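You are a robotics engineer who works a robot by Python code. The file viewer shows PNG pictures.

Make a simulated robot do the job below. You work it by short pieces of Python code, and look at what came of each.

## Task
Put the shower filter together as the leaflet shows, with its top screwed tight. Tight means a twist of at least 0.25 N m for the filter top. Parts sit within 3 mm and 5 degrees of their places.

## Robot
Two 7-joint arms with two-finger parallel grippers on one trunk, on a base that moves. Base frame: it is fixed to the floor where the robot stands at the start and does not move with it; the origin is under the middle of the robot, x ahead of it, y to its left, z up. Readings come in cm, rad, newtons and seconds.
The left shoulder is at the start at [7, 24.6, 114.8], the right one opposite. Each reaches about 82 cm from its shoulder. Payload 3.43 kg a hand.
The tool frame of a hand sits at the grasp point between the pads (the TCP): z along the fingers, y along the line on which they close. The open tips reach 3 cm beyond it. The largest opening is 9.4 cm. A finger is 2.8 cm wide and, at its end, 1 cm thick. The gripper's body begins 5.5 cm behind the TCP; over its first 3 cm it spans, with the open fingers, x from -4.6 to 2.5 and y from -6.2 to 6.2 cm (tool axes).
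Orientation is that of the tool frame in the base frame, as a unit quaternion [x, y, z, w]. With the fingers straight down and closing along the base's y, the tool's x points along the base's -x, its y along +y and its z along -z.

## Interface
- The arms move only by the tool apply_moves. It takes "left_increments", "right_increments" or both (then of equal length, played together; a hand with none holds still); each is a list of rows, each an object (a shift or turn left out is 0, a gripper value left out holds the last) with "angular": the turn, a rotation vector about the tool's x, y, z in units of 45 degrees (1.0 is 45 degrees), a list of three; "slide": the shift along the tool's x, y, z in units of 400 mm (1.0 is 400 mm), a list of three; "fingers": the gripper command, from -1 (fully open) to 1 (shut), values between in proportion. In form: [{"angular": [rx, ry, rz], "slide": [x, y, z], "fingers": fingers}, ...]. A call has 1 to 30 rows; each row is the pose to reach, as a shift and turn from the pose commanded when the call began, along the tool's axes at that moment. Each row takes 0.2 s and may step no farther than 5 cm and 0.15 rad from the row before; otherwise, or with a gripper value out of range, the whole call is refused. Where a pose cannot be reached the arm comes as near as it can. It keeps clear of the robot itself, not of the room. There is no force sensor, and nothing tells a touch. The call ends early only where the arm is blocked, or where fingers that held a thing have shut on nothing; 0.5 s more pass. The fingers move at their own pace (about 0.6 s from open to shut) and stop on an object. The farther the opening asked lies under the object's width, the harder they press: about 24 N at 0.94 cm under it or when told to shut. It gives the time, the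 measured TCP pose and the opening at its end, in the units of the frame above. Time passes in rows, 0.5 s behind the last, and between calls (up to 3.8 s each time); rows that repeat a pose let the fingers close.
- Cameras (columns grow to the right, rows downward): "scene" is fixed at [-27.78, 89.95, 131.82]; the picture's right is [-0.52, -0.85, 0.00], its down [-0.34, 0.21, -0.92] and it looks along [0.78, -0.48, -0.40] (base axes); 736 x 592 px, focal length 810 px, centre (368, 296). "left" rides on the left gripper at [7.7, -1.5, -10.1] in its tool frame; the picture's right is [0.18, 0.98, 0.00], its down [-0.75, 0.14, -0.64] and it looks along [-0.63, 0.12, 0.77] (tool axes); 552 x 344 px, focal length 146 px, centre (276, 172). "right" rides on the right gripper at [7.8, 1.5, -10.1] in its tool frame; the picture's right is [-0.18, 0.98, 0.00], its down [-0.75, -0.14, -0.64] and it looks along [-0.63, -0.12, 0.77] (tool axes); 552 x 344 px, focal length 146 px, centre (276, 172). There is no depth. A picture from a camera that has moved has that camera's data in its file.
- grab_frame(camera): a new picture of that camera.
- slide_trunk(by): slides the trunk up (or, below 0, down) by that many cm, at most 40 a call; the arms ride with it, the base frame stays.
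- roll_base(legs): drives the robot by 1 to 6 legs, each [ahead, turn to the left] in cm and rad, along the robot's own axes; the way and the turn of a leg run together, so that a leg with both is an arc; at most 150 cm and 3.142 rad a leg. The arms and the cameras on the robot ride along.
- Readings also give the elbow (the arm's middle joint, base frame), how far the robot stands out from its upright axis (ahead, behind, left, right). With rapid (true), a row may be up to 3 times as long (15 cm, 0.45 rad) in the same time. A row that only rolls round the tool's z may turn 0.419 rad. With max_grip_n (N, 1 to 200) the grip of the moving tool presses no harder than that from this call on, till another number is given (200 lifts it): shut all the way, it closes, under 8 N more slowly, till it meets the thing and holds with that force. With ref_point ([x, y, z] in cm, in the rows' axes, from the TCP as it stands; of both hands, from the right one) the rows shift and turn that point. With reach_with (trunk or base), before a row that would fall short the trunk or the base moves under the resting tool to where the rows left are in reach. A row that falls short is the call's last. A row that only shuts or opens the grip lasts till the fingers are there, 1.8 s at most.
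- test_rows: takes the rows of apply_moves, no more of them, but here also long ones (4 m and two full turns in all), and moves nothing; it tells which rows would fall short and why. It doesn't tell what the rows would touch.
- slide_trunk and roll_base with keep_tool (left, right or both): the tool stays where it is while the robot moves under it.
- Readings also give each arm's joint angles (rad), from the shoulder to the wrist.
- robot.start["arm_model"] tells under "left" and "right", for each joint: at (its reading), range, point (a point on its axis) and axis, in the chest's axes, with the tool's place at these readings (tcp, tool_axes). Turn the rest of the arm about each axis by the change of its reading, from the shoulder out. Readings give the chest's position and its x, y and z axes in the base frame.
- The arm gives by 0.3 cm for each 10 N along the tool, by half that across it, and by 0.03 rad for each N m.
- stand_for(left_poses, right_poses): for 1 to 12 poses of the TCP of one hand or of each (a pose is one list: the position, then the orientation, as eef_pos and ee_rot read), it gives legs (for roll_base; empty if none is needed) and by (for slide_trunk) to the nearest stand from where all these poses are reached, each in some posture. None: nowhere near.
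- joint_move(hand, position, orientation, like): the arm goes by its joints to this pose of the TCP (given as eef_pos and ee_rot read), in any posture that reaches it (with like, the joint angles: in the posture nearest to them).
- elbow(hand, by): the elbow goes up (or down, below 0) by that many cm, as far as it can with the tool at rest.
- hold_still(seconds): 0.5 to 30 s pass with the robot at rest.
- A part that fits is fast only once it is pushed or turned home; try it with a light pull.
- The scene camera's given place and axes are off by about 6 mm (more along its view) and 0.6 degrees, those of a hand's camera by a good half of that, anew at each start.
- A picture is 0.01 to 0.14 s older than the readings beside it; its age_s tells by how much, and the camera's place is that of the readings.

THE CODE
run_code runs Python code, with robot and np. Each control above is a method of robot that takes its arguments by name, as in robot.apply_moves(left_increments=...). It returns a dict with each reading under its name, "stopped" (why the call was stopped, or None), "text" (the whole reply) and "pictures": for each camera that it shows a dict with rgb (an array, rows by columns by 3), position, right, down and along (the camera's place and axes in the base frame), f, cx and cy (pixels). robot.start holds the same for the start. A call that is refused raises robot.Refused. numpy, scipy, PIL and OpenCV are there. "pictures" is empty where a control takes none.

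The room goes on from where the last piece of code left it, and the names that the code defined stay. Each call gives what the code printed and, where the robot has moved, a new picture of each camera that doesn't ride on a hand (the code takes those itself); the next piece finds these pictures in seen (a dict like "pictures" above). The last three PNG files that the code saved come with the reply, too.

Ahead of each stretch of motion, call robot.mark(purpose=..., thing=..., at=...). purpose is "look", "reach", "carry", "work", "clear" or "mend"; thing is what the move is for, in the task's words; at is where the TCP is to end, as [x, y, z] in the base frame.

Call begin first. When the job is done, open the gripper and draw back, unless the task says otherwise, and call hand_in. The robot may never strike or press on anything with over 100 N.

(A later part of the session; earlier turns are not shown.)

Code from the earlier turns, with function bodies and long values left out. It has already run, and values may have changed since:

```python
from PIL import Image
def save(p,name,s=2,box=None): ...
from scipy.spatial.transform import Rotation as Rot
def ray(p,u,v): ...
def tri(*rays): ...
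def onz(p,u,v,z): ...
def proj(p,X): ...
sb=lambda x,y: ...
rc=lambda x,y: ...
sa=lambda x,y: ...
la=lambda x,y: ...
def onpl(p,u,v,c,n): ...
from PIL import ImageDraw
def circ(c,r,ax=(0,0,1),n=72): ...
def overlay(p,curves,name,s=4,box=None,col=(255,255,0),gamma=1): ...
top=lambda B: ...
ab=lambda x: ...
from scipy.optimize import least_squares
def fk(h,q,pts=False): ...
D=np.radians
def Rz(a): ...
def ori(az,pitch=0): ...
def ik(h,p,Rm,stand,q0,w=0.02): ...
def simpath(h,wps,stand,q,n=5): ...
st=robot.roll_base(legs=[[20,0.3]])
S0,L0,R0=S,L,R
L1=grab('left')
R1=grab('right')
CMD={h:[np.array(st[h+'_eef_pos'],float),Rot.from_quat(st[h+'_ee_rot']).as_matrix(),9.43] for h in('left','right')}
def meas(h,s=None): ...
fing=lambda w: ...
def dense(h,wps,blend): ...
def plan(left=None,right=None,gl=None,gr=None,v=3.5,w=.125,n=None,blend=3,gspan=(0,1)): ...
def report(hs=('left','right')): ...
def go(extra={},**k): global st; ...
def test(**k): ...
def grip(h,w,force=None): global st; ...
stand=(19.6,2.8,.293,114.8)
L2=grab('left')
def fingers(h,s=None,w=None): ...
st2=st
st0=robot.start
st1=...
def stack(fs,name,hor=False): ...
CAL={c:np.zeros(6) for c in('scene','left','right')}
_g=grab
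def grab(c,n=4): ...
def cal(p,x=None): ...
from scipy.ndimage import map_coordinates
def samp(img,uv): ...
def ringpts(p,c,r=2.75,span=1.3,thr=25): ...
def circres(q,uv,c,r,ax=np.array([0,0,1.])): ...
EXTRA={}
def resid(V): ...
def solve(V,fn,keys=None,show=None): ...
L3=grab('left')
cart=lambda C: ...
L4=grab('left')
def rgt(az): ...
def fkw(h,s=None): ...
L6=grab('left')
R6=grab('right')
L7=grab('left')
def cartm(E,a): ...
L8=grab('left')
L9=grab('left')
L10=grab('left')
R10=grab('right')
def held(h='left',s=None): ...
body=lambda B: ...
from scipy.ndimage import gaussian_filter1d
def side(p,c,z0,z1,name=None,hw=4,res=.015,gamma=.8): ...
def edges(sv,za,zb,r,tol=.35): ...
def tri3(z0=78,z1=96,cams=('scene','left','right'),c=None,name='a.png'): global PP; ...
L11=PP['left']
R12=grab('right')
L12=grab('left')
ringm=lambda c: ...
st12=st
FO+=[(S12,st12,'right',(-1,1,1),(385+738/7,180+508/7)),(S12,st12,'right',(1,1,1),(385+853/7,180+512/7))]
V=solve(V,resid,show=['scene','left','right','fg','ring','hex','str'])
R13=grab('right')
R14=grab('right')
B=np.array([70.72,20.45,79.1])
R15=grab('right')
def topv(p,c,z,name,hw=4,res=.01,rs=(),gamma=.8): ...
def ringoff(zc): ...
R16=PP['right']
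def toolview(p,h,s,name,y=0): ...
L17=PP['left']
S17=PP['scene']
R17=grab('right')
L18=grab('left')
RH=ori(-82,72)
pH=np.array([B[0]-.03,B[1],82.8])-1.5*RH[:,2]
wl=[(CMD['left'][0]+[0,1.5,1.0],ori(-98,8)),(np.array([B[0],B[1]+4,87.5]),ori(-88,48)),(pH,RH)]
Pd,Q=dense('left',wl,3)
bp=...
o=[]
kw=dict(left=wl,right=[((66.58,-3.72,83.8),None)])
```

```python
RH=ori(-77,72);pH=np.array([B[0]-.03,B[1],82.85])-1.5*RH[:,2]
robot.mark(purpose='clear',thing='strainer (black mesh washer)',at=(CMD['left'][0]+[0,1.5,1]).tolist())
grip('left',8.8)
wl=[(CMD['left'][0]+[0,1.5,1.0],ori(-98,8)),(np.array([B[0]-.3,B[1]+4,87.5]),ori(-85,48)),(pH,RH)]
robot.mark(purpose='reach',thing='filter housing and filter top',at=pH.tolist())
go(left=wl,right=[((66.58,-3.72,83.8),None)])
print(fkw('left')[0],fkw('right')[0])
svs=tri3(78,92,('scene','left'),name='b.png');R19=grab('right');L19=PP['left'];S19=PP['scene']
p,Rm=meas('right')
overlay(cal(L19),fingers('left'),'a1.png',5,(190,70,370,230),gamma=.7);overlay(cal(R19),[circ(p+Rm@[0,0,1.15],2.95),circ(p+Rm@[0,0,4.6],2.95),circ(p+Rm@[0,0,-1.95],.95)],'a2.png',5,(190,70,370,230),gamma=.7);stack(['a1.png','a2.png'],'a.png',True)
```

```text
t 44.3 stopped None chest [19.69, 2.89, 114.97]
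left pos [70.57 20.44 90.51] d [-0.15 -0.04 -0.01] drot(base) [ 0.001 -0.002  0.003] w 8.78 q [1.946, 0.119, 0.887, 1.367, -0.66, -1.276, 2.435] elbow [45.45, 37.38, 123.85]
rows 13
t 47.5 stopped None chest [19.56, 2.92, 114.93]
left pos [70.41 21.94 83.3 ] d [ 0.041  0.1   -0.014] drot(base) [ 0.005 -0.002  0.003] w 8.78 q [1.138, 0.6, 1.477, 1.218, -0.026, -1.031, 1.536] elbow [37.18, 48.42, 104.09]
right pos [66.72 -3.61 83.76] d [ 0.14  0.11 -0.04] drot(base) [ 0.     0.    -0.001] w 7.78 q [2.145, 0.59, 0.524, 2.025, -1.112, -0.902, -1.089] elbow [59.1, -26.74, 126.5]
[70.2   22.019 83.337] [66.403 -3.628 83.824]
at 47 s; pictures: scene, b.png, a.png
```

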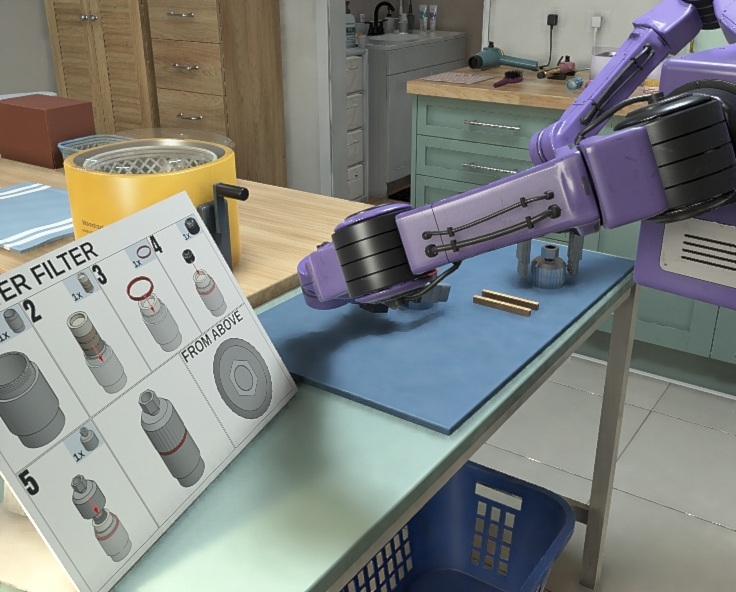

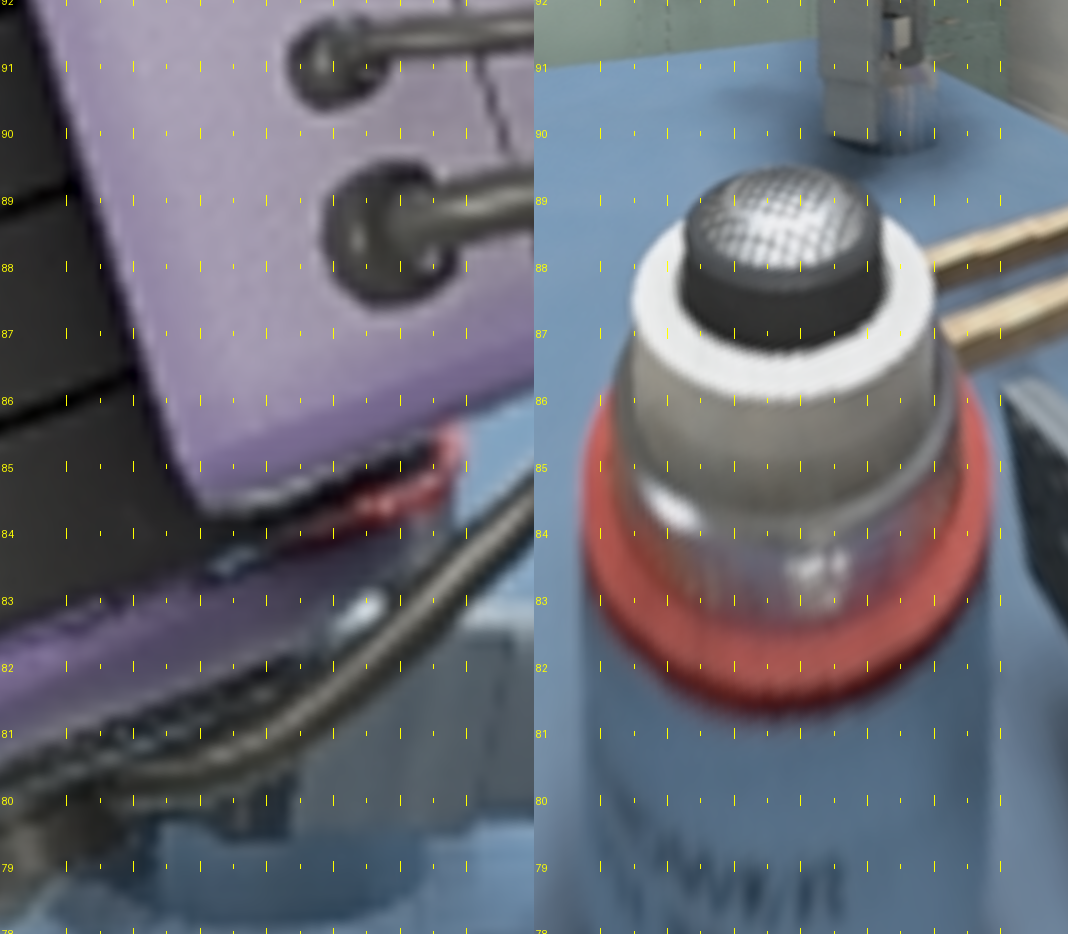

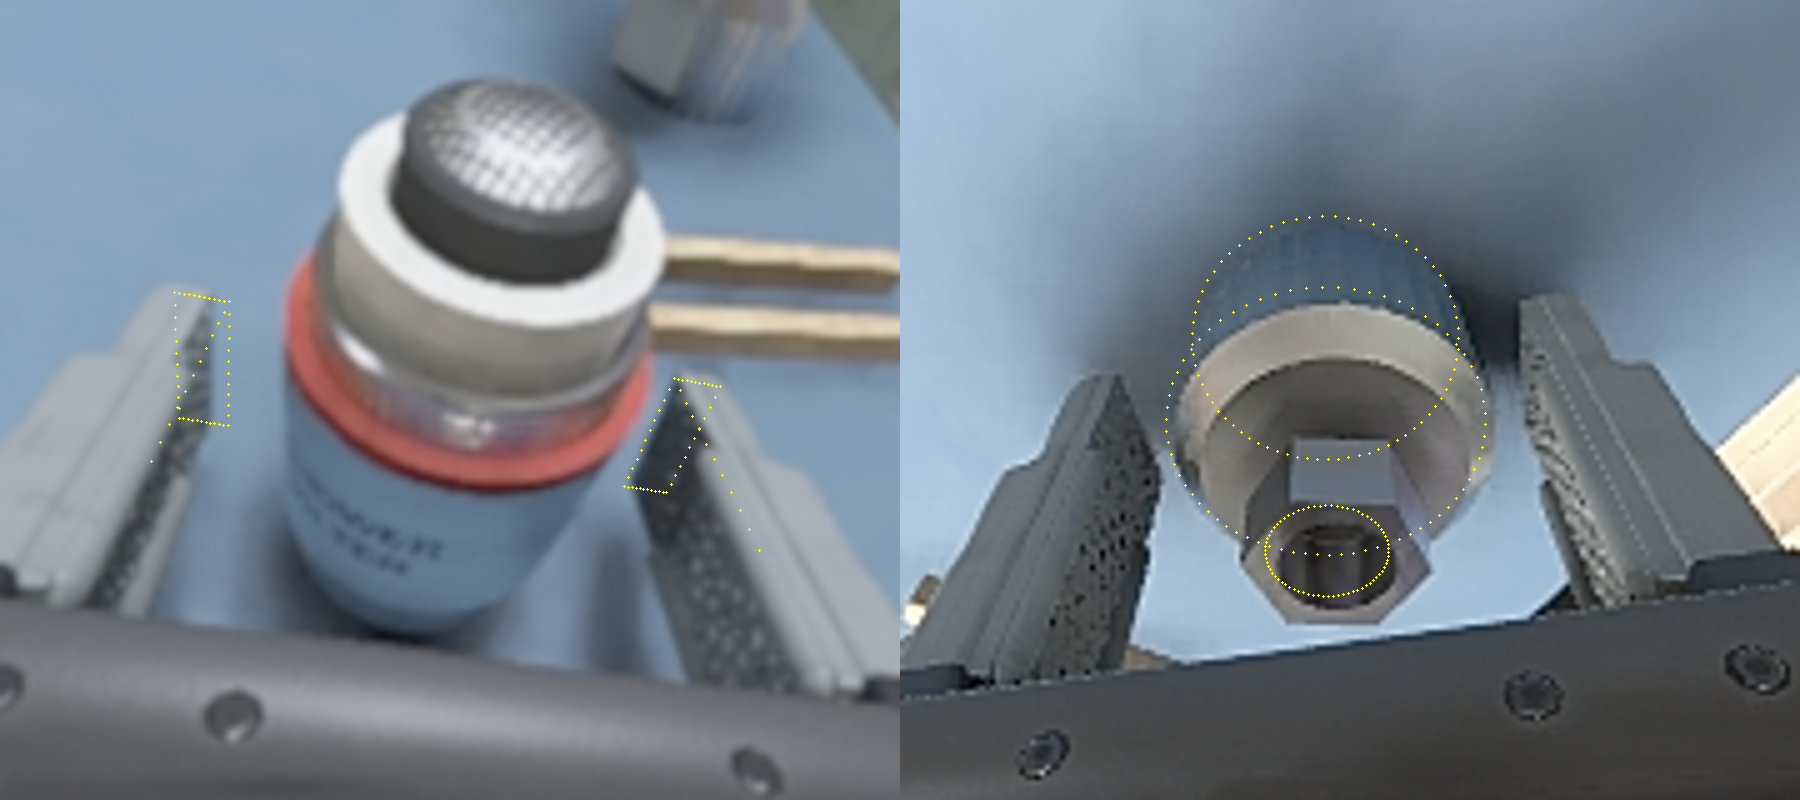

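```python
def toolcam(p,h):
    q=cal(p);t,Rm=meas(h,p['st']);o=dict(q)
    o['position']=Rm.T@(q['position']-t)
    for k in('right','down','along'):o[k]=Rm.T@q[k]
    return o
for p in (R12,R13,R14,R15,R19):print(toolcam(p,'right')['position'])
p,Rm=meas('right')
topv(R19,p,82.6,'a1.png',hw=3.3,res=.012,rs=(2.92,));topv(R19,p,83.5,'a2.png',hw=3.3,res=.012,rs=(2.3,));topv(R19,p,85.75,'a3.png',hw=3.3,res=.012,rs=(.92,1.5));stack(['a1.png','a2.png','a3.png'],'a.png',True)
p=meas('right',R15['st'])[0];topv(R15,p,p[2]-2.6,'b1.png',hw=3.3,res=.012,rs=(2.5,2.9))
topv(L19,B,87.6,'b2.png',hw=3.3,res=.012,rs=(2.15,));topv(L19,B,85.35,'b3.png',hw=3.3,res=.012,rs=(2.9,));stack(['b1.png','b2.png','b3.png'],'b.png',True)
```

```text
[  7.781   1.229 -10.138]
[  7.555   1.364 -10.073]
[  7.686   1.367 -10.148]
[  7.687   1.404 -10.104]
[  7.57    1.452 -10.184]
at 47 s; pictures: a.png, b.png
```

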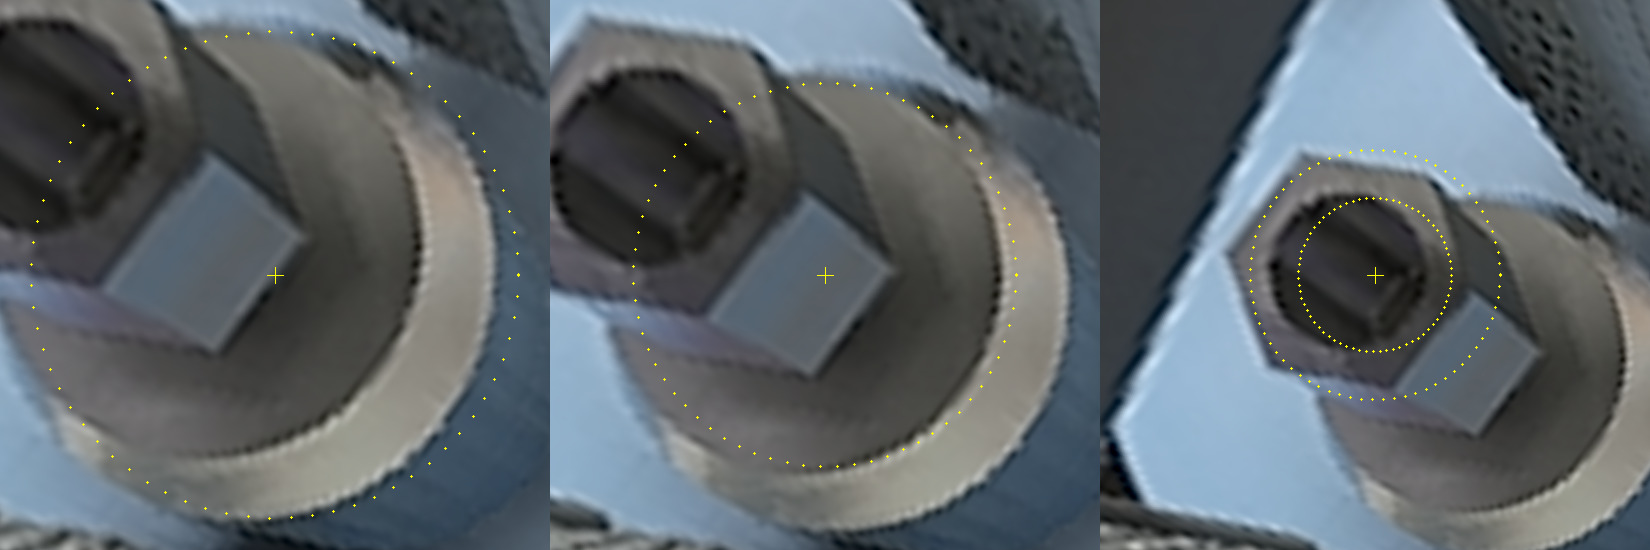

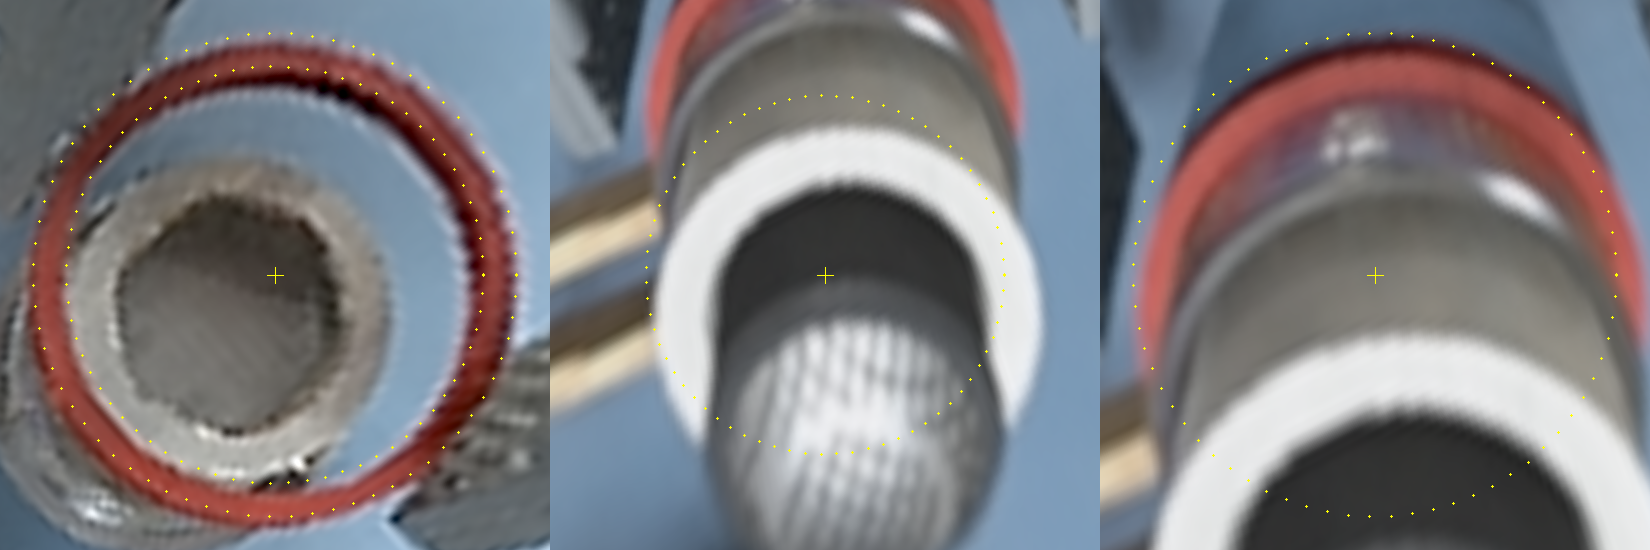

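```python
L0['st']=R0['st']=st0;L1['st']=R1['st']=st1;L2['st']=st2
HP={'left':[L0,L1,L2,L3,L4,L6,L7,L8,L9,L10,L11,L12,L17,L18,L19],'right':[R0,R1,R6,R10,R12,R13,R14,R15,R16,R17,R19]}
MT={}
for h in HP:
    ps=[];Rs=[]
    for p in HP[h]:
        t,Rm=meas(h,p['st']);ps.append(Rm.T@(p['position']-t));Rs.append(Rm.T@np.stack([p['right'],p['down'],p['along']],1))
    MT[h]=(np.mean(ps,0),Rot.from_matrix(Rs).mean().as_matrix());print(h,MT[h],np.std(ps,0))
MT['left']=(np.array([7.73,-1.48,-10.1]),MT['left'][1]);MT['right']=(np.array([7.77,1.48,-10.1]),MT['right'][1])
def tc(p,x=None):
    t,Rc=MT[p['cam']];q=dict(p);q['position']=t;q['right'],q['down'],q['along']=Rc.T
    return cal(q,x)
def edgepts(p,q,c,r,ax=np.array([0,0,1.]),span=.35,sign=0,ang=(0,360),u0=None,n=40,thr=3,chan=None):
    a=p['rgb'];img=a.mean(2) if chan is None else a@np.array(chan);out=[]
    if u0 is None:u0=q['position']-c
    u0=u0-ax*(u0@ax);u0/=np.linalg.norm(u0);u1=np.cross(ax,u0)
    for t in D(np.linspace(*ang,n)):
        rr=np.linspace(r-span,r+span,61);uv=proj(q,c+rr[:,None]*(np.cos(t)*u0+np.sin(t)*u1))
        v=map_coordinates(img,[uv[:,1]-.5,uv[:,0]-.5],order=3,mode='nearest');step=np.linalg.norm(uv[31]-uv[30])
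        g=gaussian_filter1d(v,.6/step,order=1,mode='nearest')/step;g=np.abs(g) if sign==0 else g*sign;i=g.argmax()
        if g[i]>thr and 2<i<58:out.append(uv[i])
    return np.array(out)
def showpts(p,ptsl,name,s=5,box=(190,70,370,230)):
    im=Image.fromarray(p['rgb'].astype('uint8')).crop(box);im=im.resize((im.width*s,im.height*s),Image.BICUBIC);d=ImageDraw.Draw(im)
    for pts in ptsl:
        for u in (pts-box[:2])*s:d.ellipse([u[0]-1.5,u[1]-1.5,u[0]+1.5,u[1]+1.5],fill=(0,255,0))
    im.save(name)
q=cal(L19);e_cw=np.r_[edgepts(L19,q,np.array([71.0,19.95,87.6]),2.31,sign=-1,ang=(-115,115))]
e_rg=edgepts(L19,q,np.array([70.95,20.15,85.35]),3.02,sign=-1,ang=(-100,100),chan=[1,0,0])
q=cal(R16);e_r16=edgepts(R16,q,np.array([70.65,20.4,87.6]),2.12,sign=-1,span=.2,chan=[1,0,-.5])
p,Rm=meas('right');q=cal(R19)
e_t1=edgepts(R19,q,np.array([p[0]-.27,p[1],82.6]),2.92,sign=-1,ang=(-70,70),span=.25,chan=[1,0,0]);e_t2=edgepts(R19,q,np.array([p[0]-.2,p[1],83.5]),2.3,sign=1,ang=(-55,55),span=.25);e_t3=edgepts(R19,q,np.array([p[0]-.33,p[1]+.05,85.75]),.92,sign=1,span=.18)
e_r15=ringpts(R15,meas('right',R15['st'])[0]+[0,-.1,-2.7],span=.6)
showpts(L19,[e_cw,e_rg],'a1.png');showpts(R19,[e_t1,e_t2,e_t3],'a2.png');stack(['a1.png','a2.png'],'a.png',True)
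showpts(R16,[e_r16],'a1.png');showpts(R15,[e_r15],'a2.png');stack(['a1.png','a2.png'],'b.png',True)
```

```text
left (array([  7.727,  -1.427, -10.154]), array([[ 0.184, -0.754, -0.631],
       [ 0.983,  0.141,  0.118],
       [ 0.   , -0.642,  0.767]])) [0.088 0.094 0.101]
right (array([  7.716,   1.492, -10.117]), array([[-0.185, -0.753, -0.631],
       [ 0.983, -0.143, -0.118],
       [-0.001, -0.642,  0.767]])) [0.086 0.069 0.044]
at 47 s; pictures: a.png, b.png
```

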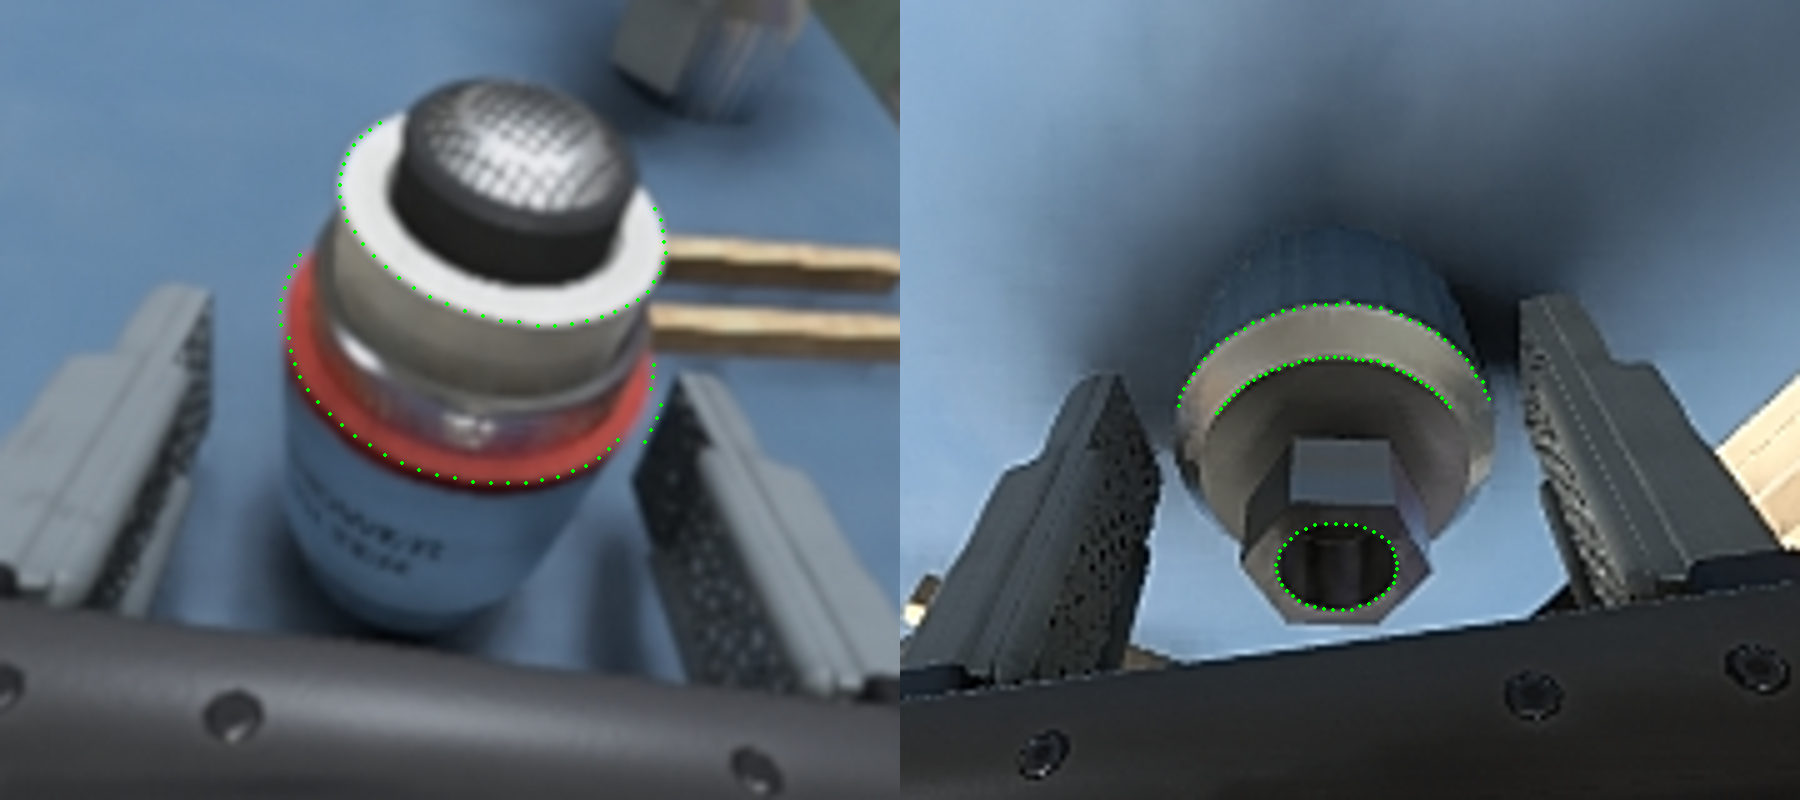

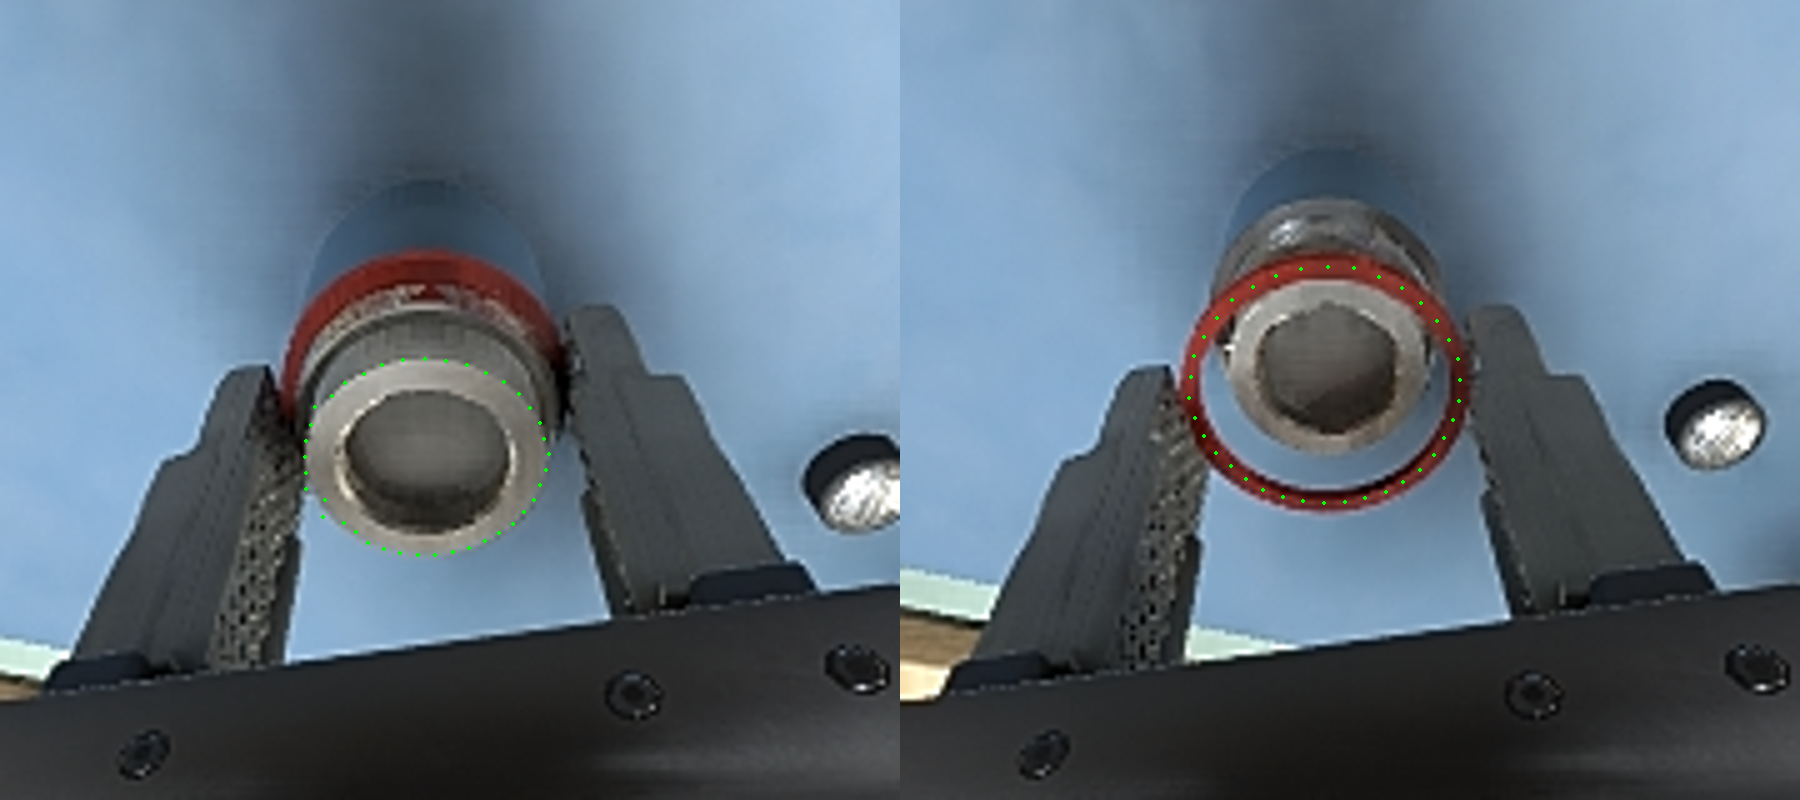

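```python
def fixpose(p):
    h=p['cam']
    if h=='scene' or 'pose' in p:return p
    t,Rm=meas(h,p['st']);R2=np.stack([p['right'],p['down'],p['along']],1)@MT[h][1].T
    ts=[t,p['position']-Rm@MT[h][0]];Rs=[Rm,R2]
    if 'chest axes' in p['st']:
        a,b=fkw(h,p['st']);ts.append(a+([.05,-.02,0] if h=='left' else [.1,.02,0]));Rs.append(b)
    t=np.mean(ts,0);Rm=Rot.from_matrix(Rs).mean().as_matrix();p['pose']=(t,Rm)
    p['position']=t+Rm@MT[h][0];p['right'],p['down'],p['along']=(Rm@MT[h][1]).T;return p
for h in HP:
    for p in HP[h]:fixpose(p)
def grab(c,n=4):
    p=_g(c,n);p['cam']=c;p['st']=st;return fixpose(p)
def pst(p):
    h=p['cam'];return {h+'_eef_pos':p['pose'][0],h+'_ee_rot':Rot.from_matrix(p['pose'][1]).as_quat(),h+'_grip_width':p['st'][h+'_grip_width']}
m={(id(st0),'left'):L0,(id(st1),'left'):L1,(id(st2),'left'):L2,(id(st0),'right'):R0,(id(st12),'right'):R12}
FO=[(p,pst(m[id(s),h]),h,k,uv) for p,s,h,k,uv in FO]
Z=np.array([0,0,1.])
e_s=edgepts(S17,cal(S17),np.array([B[0],B[1],87.6]),2.15,sign=-1,span=.6,thr=10)
e_r17=edgepts(R17,cal(R17),np.array([66.5,-3.6,85.75]),.92,sign=1,span=.25)
e_l17=edgepts(L17,cal(L17),np.array([66.5,35.06,79.2]),1.47,sign=1,span=.3,ang=(-75,75),thr=1)
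V.update(ct=np.array([70.7,20.45,87.6,2.14]),hr=np.array([.16,0,2.7]),tp=np.array([82.6,2.92,83.5,2.3,.92]),rt=np.array([85.35,2.9]))
NU={'L19':L19,'R16':R16,'R19':R19,'R17':R17,'L17':L17}
for k in NU:V['n'+k]=np.zeros(3)
def qn(V,k):
    q=cal(NU[k],V[NU[k]['cam']]);q['position']=q['position']+V['n'+k];return q
EXTRA.update(nu=lambda V:np.concatenate([V['n'+k]/.06 for k in NU]),
 pr=lambda V:np.r_[(V['hr']-[.16,0,2.7])/[.05,.02,.05],(V['ct'][3]-2.14)/.02,(V['tp'][:2]-[82.6,2.94])/[.1,.03],(V['rt']-[85.35,2.9])/[.08,.03],(V['ring'][2]-79.5)/.05],
 cS=lambda V:circres(cal(S17,V['scene']),e_s,V['ct'][:3],V['ct'][3])/1.5,
 cL=lambda V:circres(qn(V,'L19'),e_cw,V['ct'][:3],V['ct'][3]),
 rL=lambda V:circres(qn(V,'L19'),e_rg,np.r_[V['ct'][:2],V['rt'][0]],V['rt'][1])/3,
 cR=lambda V:circres(qn(V,'R16'),e_r16,V['ct'][:3],V['ct'][3]),
 sL=lambda V:circres(qn(V,'L17'),e_l17,np.r_[V['str'][:2],79.2],1.47)/2,
 hr=lambda V:circres(tc(R15,V['right']),e_r15,V['hr'],V['ring'][3]),
 t1=lambda V:circres(qn(V,'R19'),e_t1,np.r_[V['hex'][:2],V['tp'][0]],V['tp'][1]),
 t2=lambda V:circres(qn(V,'R19'),e_t2,np.r_[V['hex'][:2],V['tp'][2]],V['tp'][3]),
 t3=lambda V:circres(qn(V,'R19'),e_t3,V['hex'],V['tp'][4]),
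 t4=lambda V:circres(qn(V,'R17'),e_r17,V['hex'],V['tp'][4]))
V=solve(V,resid)
for c in CAL:CAL[c]=V[c]
t,Rm=R19['pose'];print('top in right tool',Rm.T@(V['hex']-t-V['nR19']))
t,Rm=L19['pose'];print('housing in left tool',Rm.T@(np.r_[V['ct'][:2],82.85]-t-V['nL19']))
```

```text
scene [ 0.014 -0.261 -1.414  0.003 -0.005  0.002] +- [0.135 0.137 0.111 0.001 0.001 0.001]
left [-0.112 -0.096  0.485 -0.002 -0.003 -0.   ] +- [0.043 0.054 0.083 0.002 0.002 0.002]
right [-0.038  0.049  0.014  0.004  0.004  0.008] +- [0.033 0.048 0.067 0.002 0.001 0.002]
fg [1.362 0.083 0.88  2.991] +- [0.017 0.026 0.051 0.037]
ring [75.549  0.305 79.493  2.708] +- [0.044 0.044 0.041 0.018]
hex [66.438 -3.697 85.785] +- [0.044 0.047 0.061]
nip [75.01  48.409 86.907] +- [0.092 0.092 0.111]
cap [74.98  48.378 85.644] +- [0.094 0.09  0.113]
m1 [ 65.631 -25.531  79.047] +- [0.083 0.094 0.175]
m2 [38.16  38.378 78.723] +- [0.118 0.099 0.131]
m3 [103.709  -9.026  79.151] +- [0.244 0.17  0.179]
str [66.444 35.084 80.608] +- [0.066 0.062 0.119]
lf [43.934 78.335 90.284] +- [0.186 0.094 0.137]
lf2 [38.701 74.474 78.986] +- [0.182 0.097 0.161]
ct [70.725 20.458 87.594  2.151] +- [0.053 0.051 0.052 0.013]
hr [0.147 0.001 2.694] +- [0.035 0.018 0.044]
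tp [82.681  2.947 83.492  2.409  0.932] +- [0.091 0.025 0.155 0.062 0.013]
rt [85.404  2.905] +- [0.071 0.026]
nL19 [-0.036  0.031 -0.119] +- [0.052 0.057 0.072]
nR16 [ 0.035 -0.013  0.019] +- [0.051 0.052 0.054]
nR19 [-0.003 -0.035 -0.021] +- [0.044 0.044 0.051]
nR17 [0.006 0.012 0.004] +- [0.045 0.044 0.056]
nL17 [ 0.015 -0.019 -0.008] +- [0.054 0.052 0.059]
{'prior': 0.65, 'fing': 0.38, 'hex': 0.41, 'nip': 0.33, 'cap': 0.25, 'm1': 0.88, 'm2': 0.29, 'm3': 0.22, 'str': 0.44, 'lf': 0.15, 'lf2': 0.16, 'ring': 0.13, 'nu': 0.62, 'pr': 0.42, 'cS': 0.2, 'cL': 0.16, 'rL': 0.41, 'cR': 0.43, 'sL': 0.06, 'hr': 0.19, 't1': 0.21, 't2': 0.12, 't3': 0.13, 't4': 0.14}
top in right tool [-0.096  0.116 -1.994]
housing in left tool [ 0.126 -0.015  1.647]
at 47 s; pictures: none, as the robot has not moved
```

```python
go(left=[(CMD['left'][0],None)],gl=0,right=[(CMD['right'][0]+CMD['right'][1]@[-.08,.08,0],None)],gr=5.25,n=3)
R20=grab('right');L20=grab('left');S20=grab('scene')
def fitc(p,q,c,r,ax=Z,free='xy',it=2,**k):
    c=np.array(c,float);idx=['xyzr'.index(f) for f in free];x=np.r_[c,r]
    for _ in range(it):
        e=edgepts(p,q,x[:3],x[3],ax,**k)
        def f(y):
            z=x.copy();z[idx]=y;return circres(q,e,z[:3],z[3],ax)
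        s=least_squares(f,x[idx],loss='soft_l1',f_scale=.3);x[idx]=s.x
    return x,len(e),round(float(np.sqrt(np.mean(s.fun**2))),2)
print('hex in tool',fitc(R20,tc(R20),[0,0,-1.99],.932,sign=1,span=.25))
print('cart',fitc(L20,cal(L20),[70.75,20.43,87.7],2.15,sign=-1,ang=(-115,115),free='xyz'),fitc(L19,cal(L19),[70.75,20.43,87.7],2.15,sign=-1,ang=(-115,115),free='xyz'))
overlay(L20,[],'a1.png',5,(190,70,370,230));overlay(R20,[],'a2.png',5,(190,70,370,230));stack(['a1.png','a2.png'],'a.png',True)
B=np.array([70.72,20.46,79.2])
for az in(10,30,50):
    test(right=[(CMD['right'][0]+[0,0,7],None),((B[0]-1,B[1]-8,95.5),ori(az-15)),((B[0],B[1],94.3),ori(az)),((B[0],B[1],90.8),None)])
```

```text
rows 3
t 48.5 stopped None chest [19.58, 2.95, 114.93]
left pos [70.4  21.97 83.3 ] d [ 0.031  0.13  -0.014] drot(base) [-0.004 -0.001  0.003] w 5.68 q [1.133, 0.602, 1.482, 1.216, -0.019, -1.035, 1.532] elbow [37.28, 48.47, 103.8]
right pos [66.41 -3.66 83.89] d [-0.064  0.099  0.09 ] drot(base) [ 0.     0.    -0.001] w 5.83 q [2.15, 0.59, 0.524, 2.03, -1.112, -0.902, -1.086] elbow [59.1, -26.74, 126.5]
hex in tool (array([-0.088,  0.001, -1.99 ,  0.932]), 40, 0.35)
cart (array([70.734, 20.296, 87.7  ,  2.15 ]), 40, 0.22) (array([70.764, 20.439, 87.725,  2.15 ]), 40, 0.14)
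12 every row is in reach
13 every row is in reach
17 every row is in reach
at 48 s; pictures: scene, a.png
```

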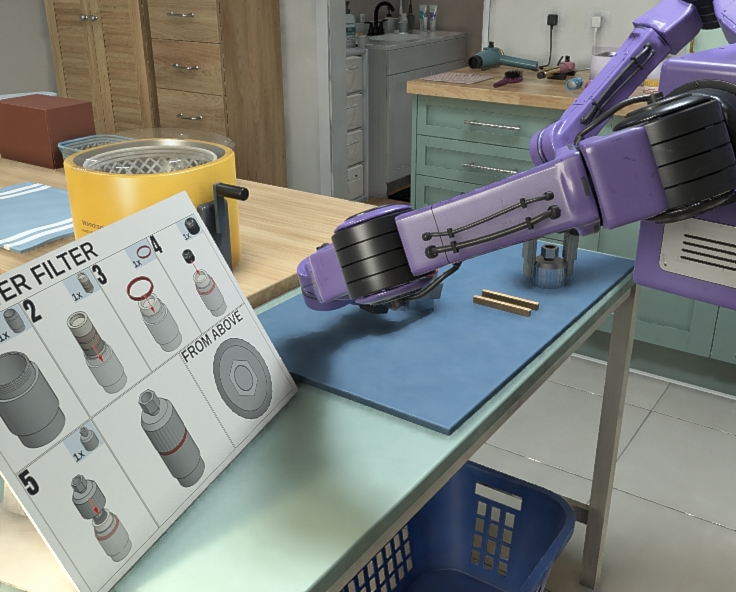

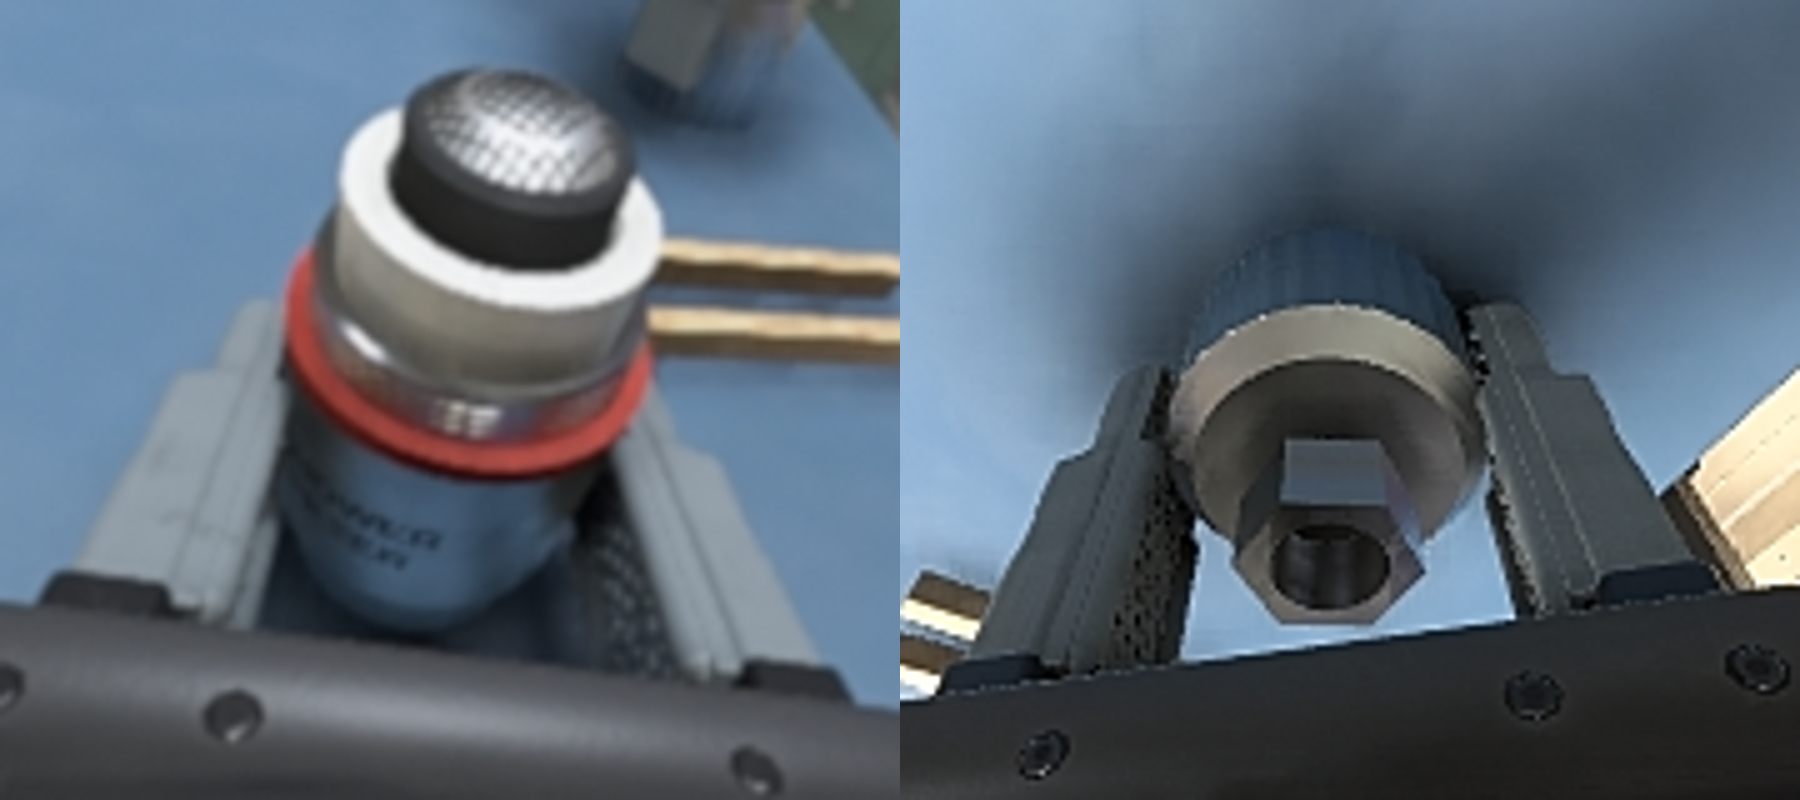

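```python
side(S19,B,77.5,87,'b1.png',gamma=.6);side(S20,B,77.5,87,'b2.png',gamma=.6);stack(['b1.png','b2.png'],'b.png',True)
def hfit(p):
    q=cal(p)
    e1=edgepts(p,q,np.array([70.75,20.35,87.7]),2.15,sign=-1,ang=(-115,115))
    e2=edgepts(p,q,np.array([70.75,20.35,85.5]),2.9,sign=-1,ang=(-70,70),chan=[1,0,0],span=.25)
    def f(x):
        ax=np.r_[x[3:5],1];ax/=np.linalg.norm(ax)
        return np.r_[circres(q,e1,x[:3],2.15,ax),circres(q,e2,np.r_[x[5:7],0]+x[:3]-2.19*ax,2.905,ax),x[5:7]/.1]
    s=least_squares(f,[70.75,20.35,87.7,0,0,0,0],loss='soft_l1',f_scale=.3);return s.x,np.sqrt(np.mean(s.fun**2))
print(hfit(L19),L19['pose'][0]);print(hfit(L20),L20['pose'][0])
a=np.stack([L19['rgb'].mean(2),L20['rgb'].mean(2),L20['rgb'].mean(2)],2)
save((255*(a/255)**.7),'a.png',7,(210,70,370,230))
```

```text
(array([70.765, 20.431, 87.722, -0.001,  0.002, -0.039, -0.021]), np.float64(0.2268835630323616)) [70.38  21.984 83.364]
(array([70.726, 20.33 , 87.709,  0.   , -0.013, -0.046, -0.021]), np.float64(0.2937670060585693)) [70.282 22.022 83.312]
at 48 s; pictures: b.png, a.png
```

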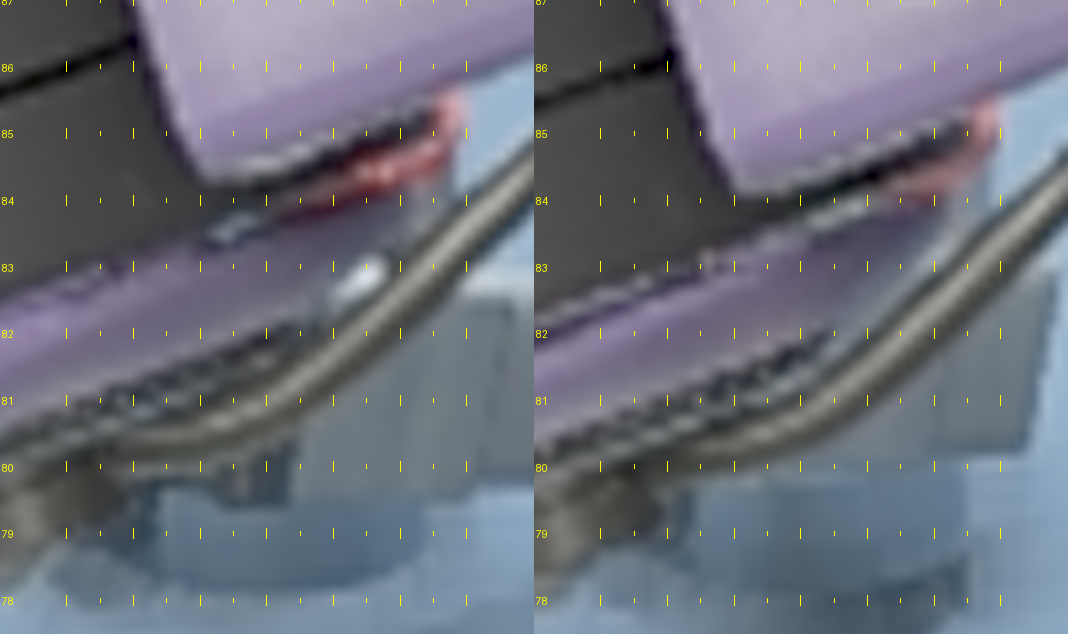

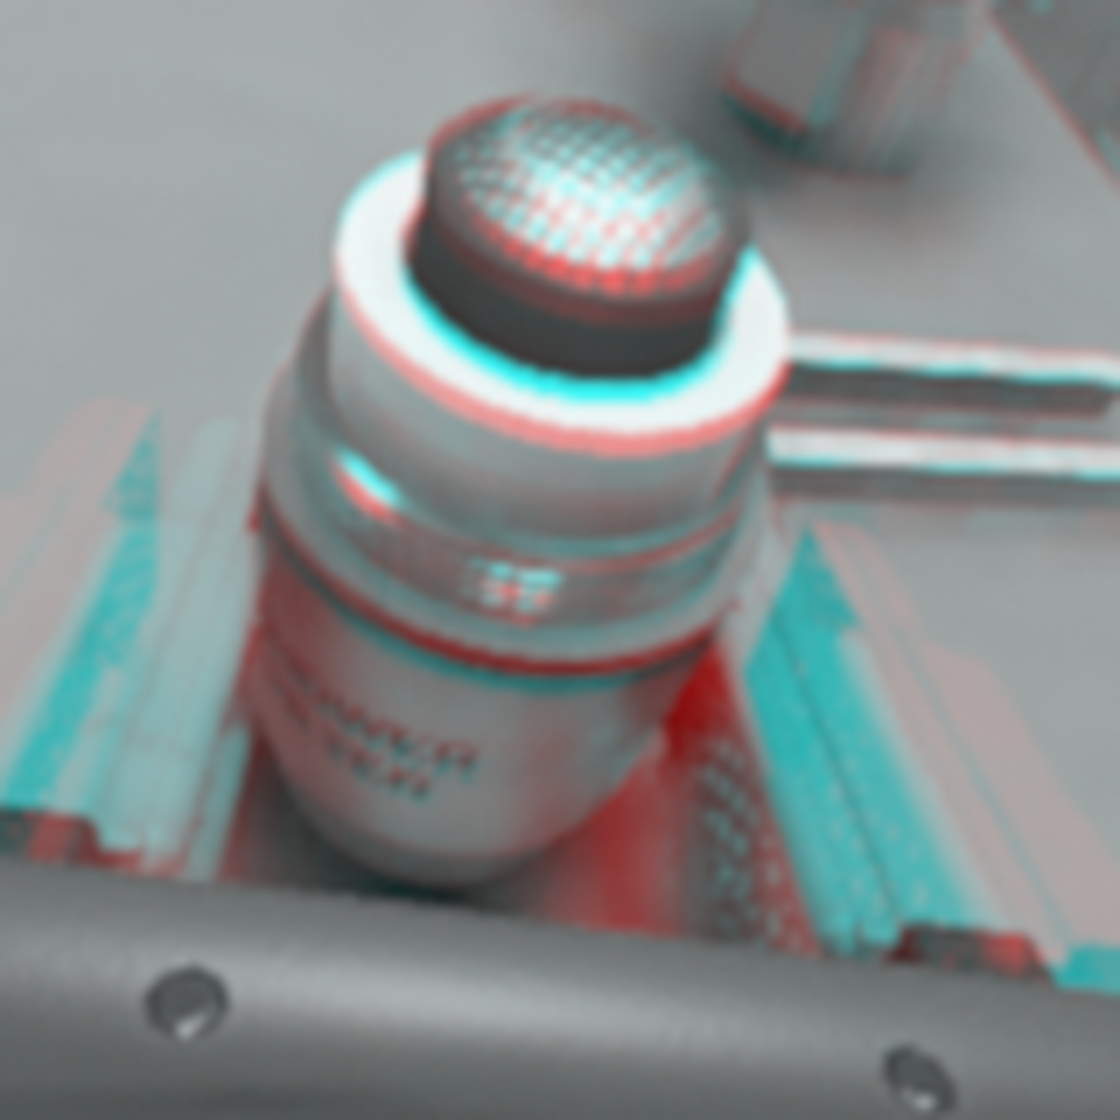

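```python
B=np.array([70.72,20.39,79.2]);offT=np.array([-.09,0,0]);AZT=50
robot.mark(purpose='carry',thing='filter top',at=[B[0],B[1],90.8])
tgt=np.array([B[0]+.06,B[1]+.03,93.9])-ori(AZT)@offT
go(right=[(CMD['right'][0]+[0,0,7],None),((B[0]-1,B[1]-8,95.8),ori(AZT-22)),(tgt+[0,0,.8],ori(AZT)),(tgt,None)],v=2.8,w=.13,blend=2.5)
R21=grab('right');L21=grab('left');print(R21['pose'][0])
print('hex in tool',fitc(R21,tc(R21),[0,0,-1.99],.932,sign=1,span=.25))
side(L21,B,80,96,'b1.png');side(R21,B,76,92,'b2.png');stack(['b1.png','b2.png'],'b.png',True)
save(L21,'a.png',2.5)
```

```text
rows 19
t 52.7 stopped None chest [19.58, 2.97, 114.94]
right pos [70.83 20.63 93.94] d [-0.008  0.141  0.04 ] drot(base) [ 0.004 -0.005 -0.004] w 5.83 q [1.864, 0.075, 1.094, 1.251, -0.702, -1.487, -2.253] elbow [60.43, -10.08, 122.06]
[70.805 20.664 93.942]
hex in tool (array([-0.086,  0.001, -1.99 ,  0.932]), 40, 0.14)
at 53 s; pictures: scene, b.png, a.png
```

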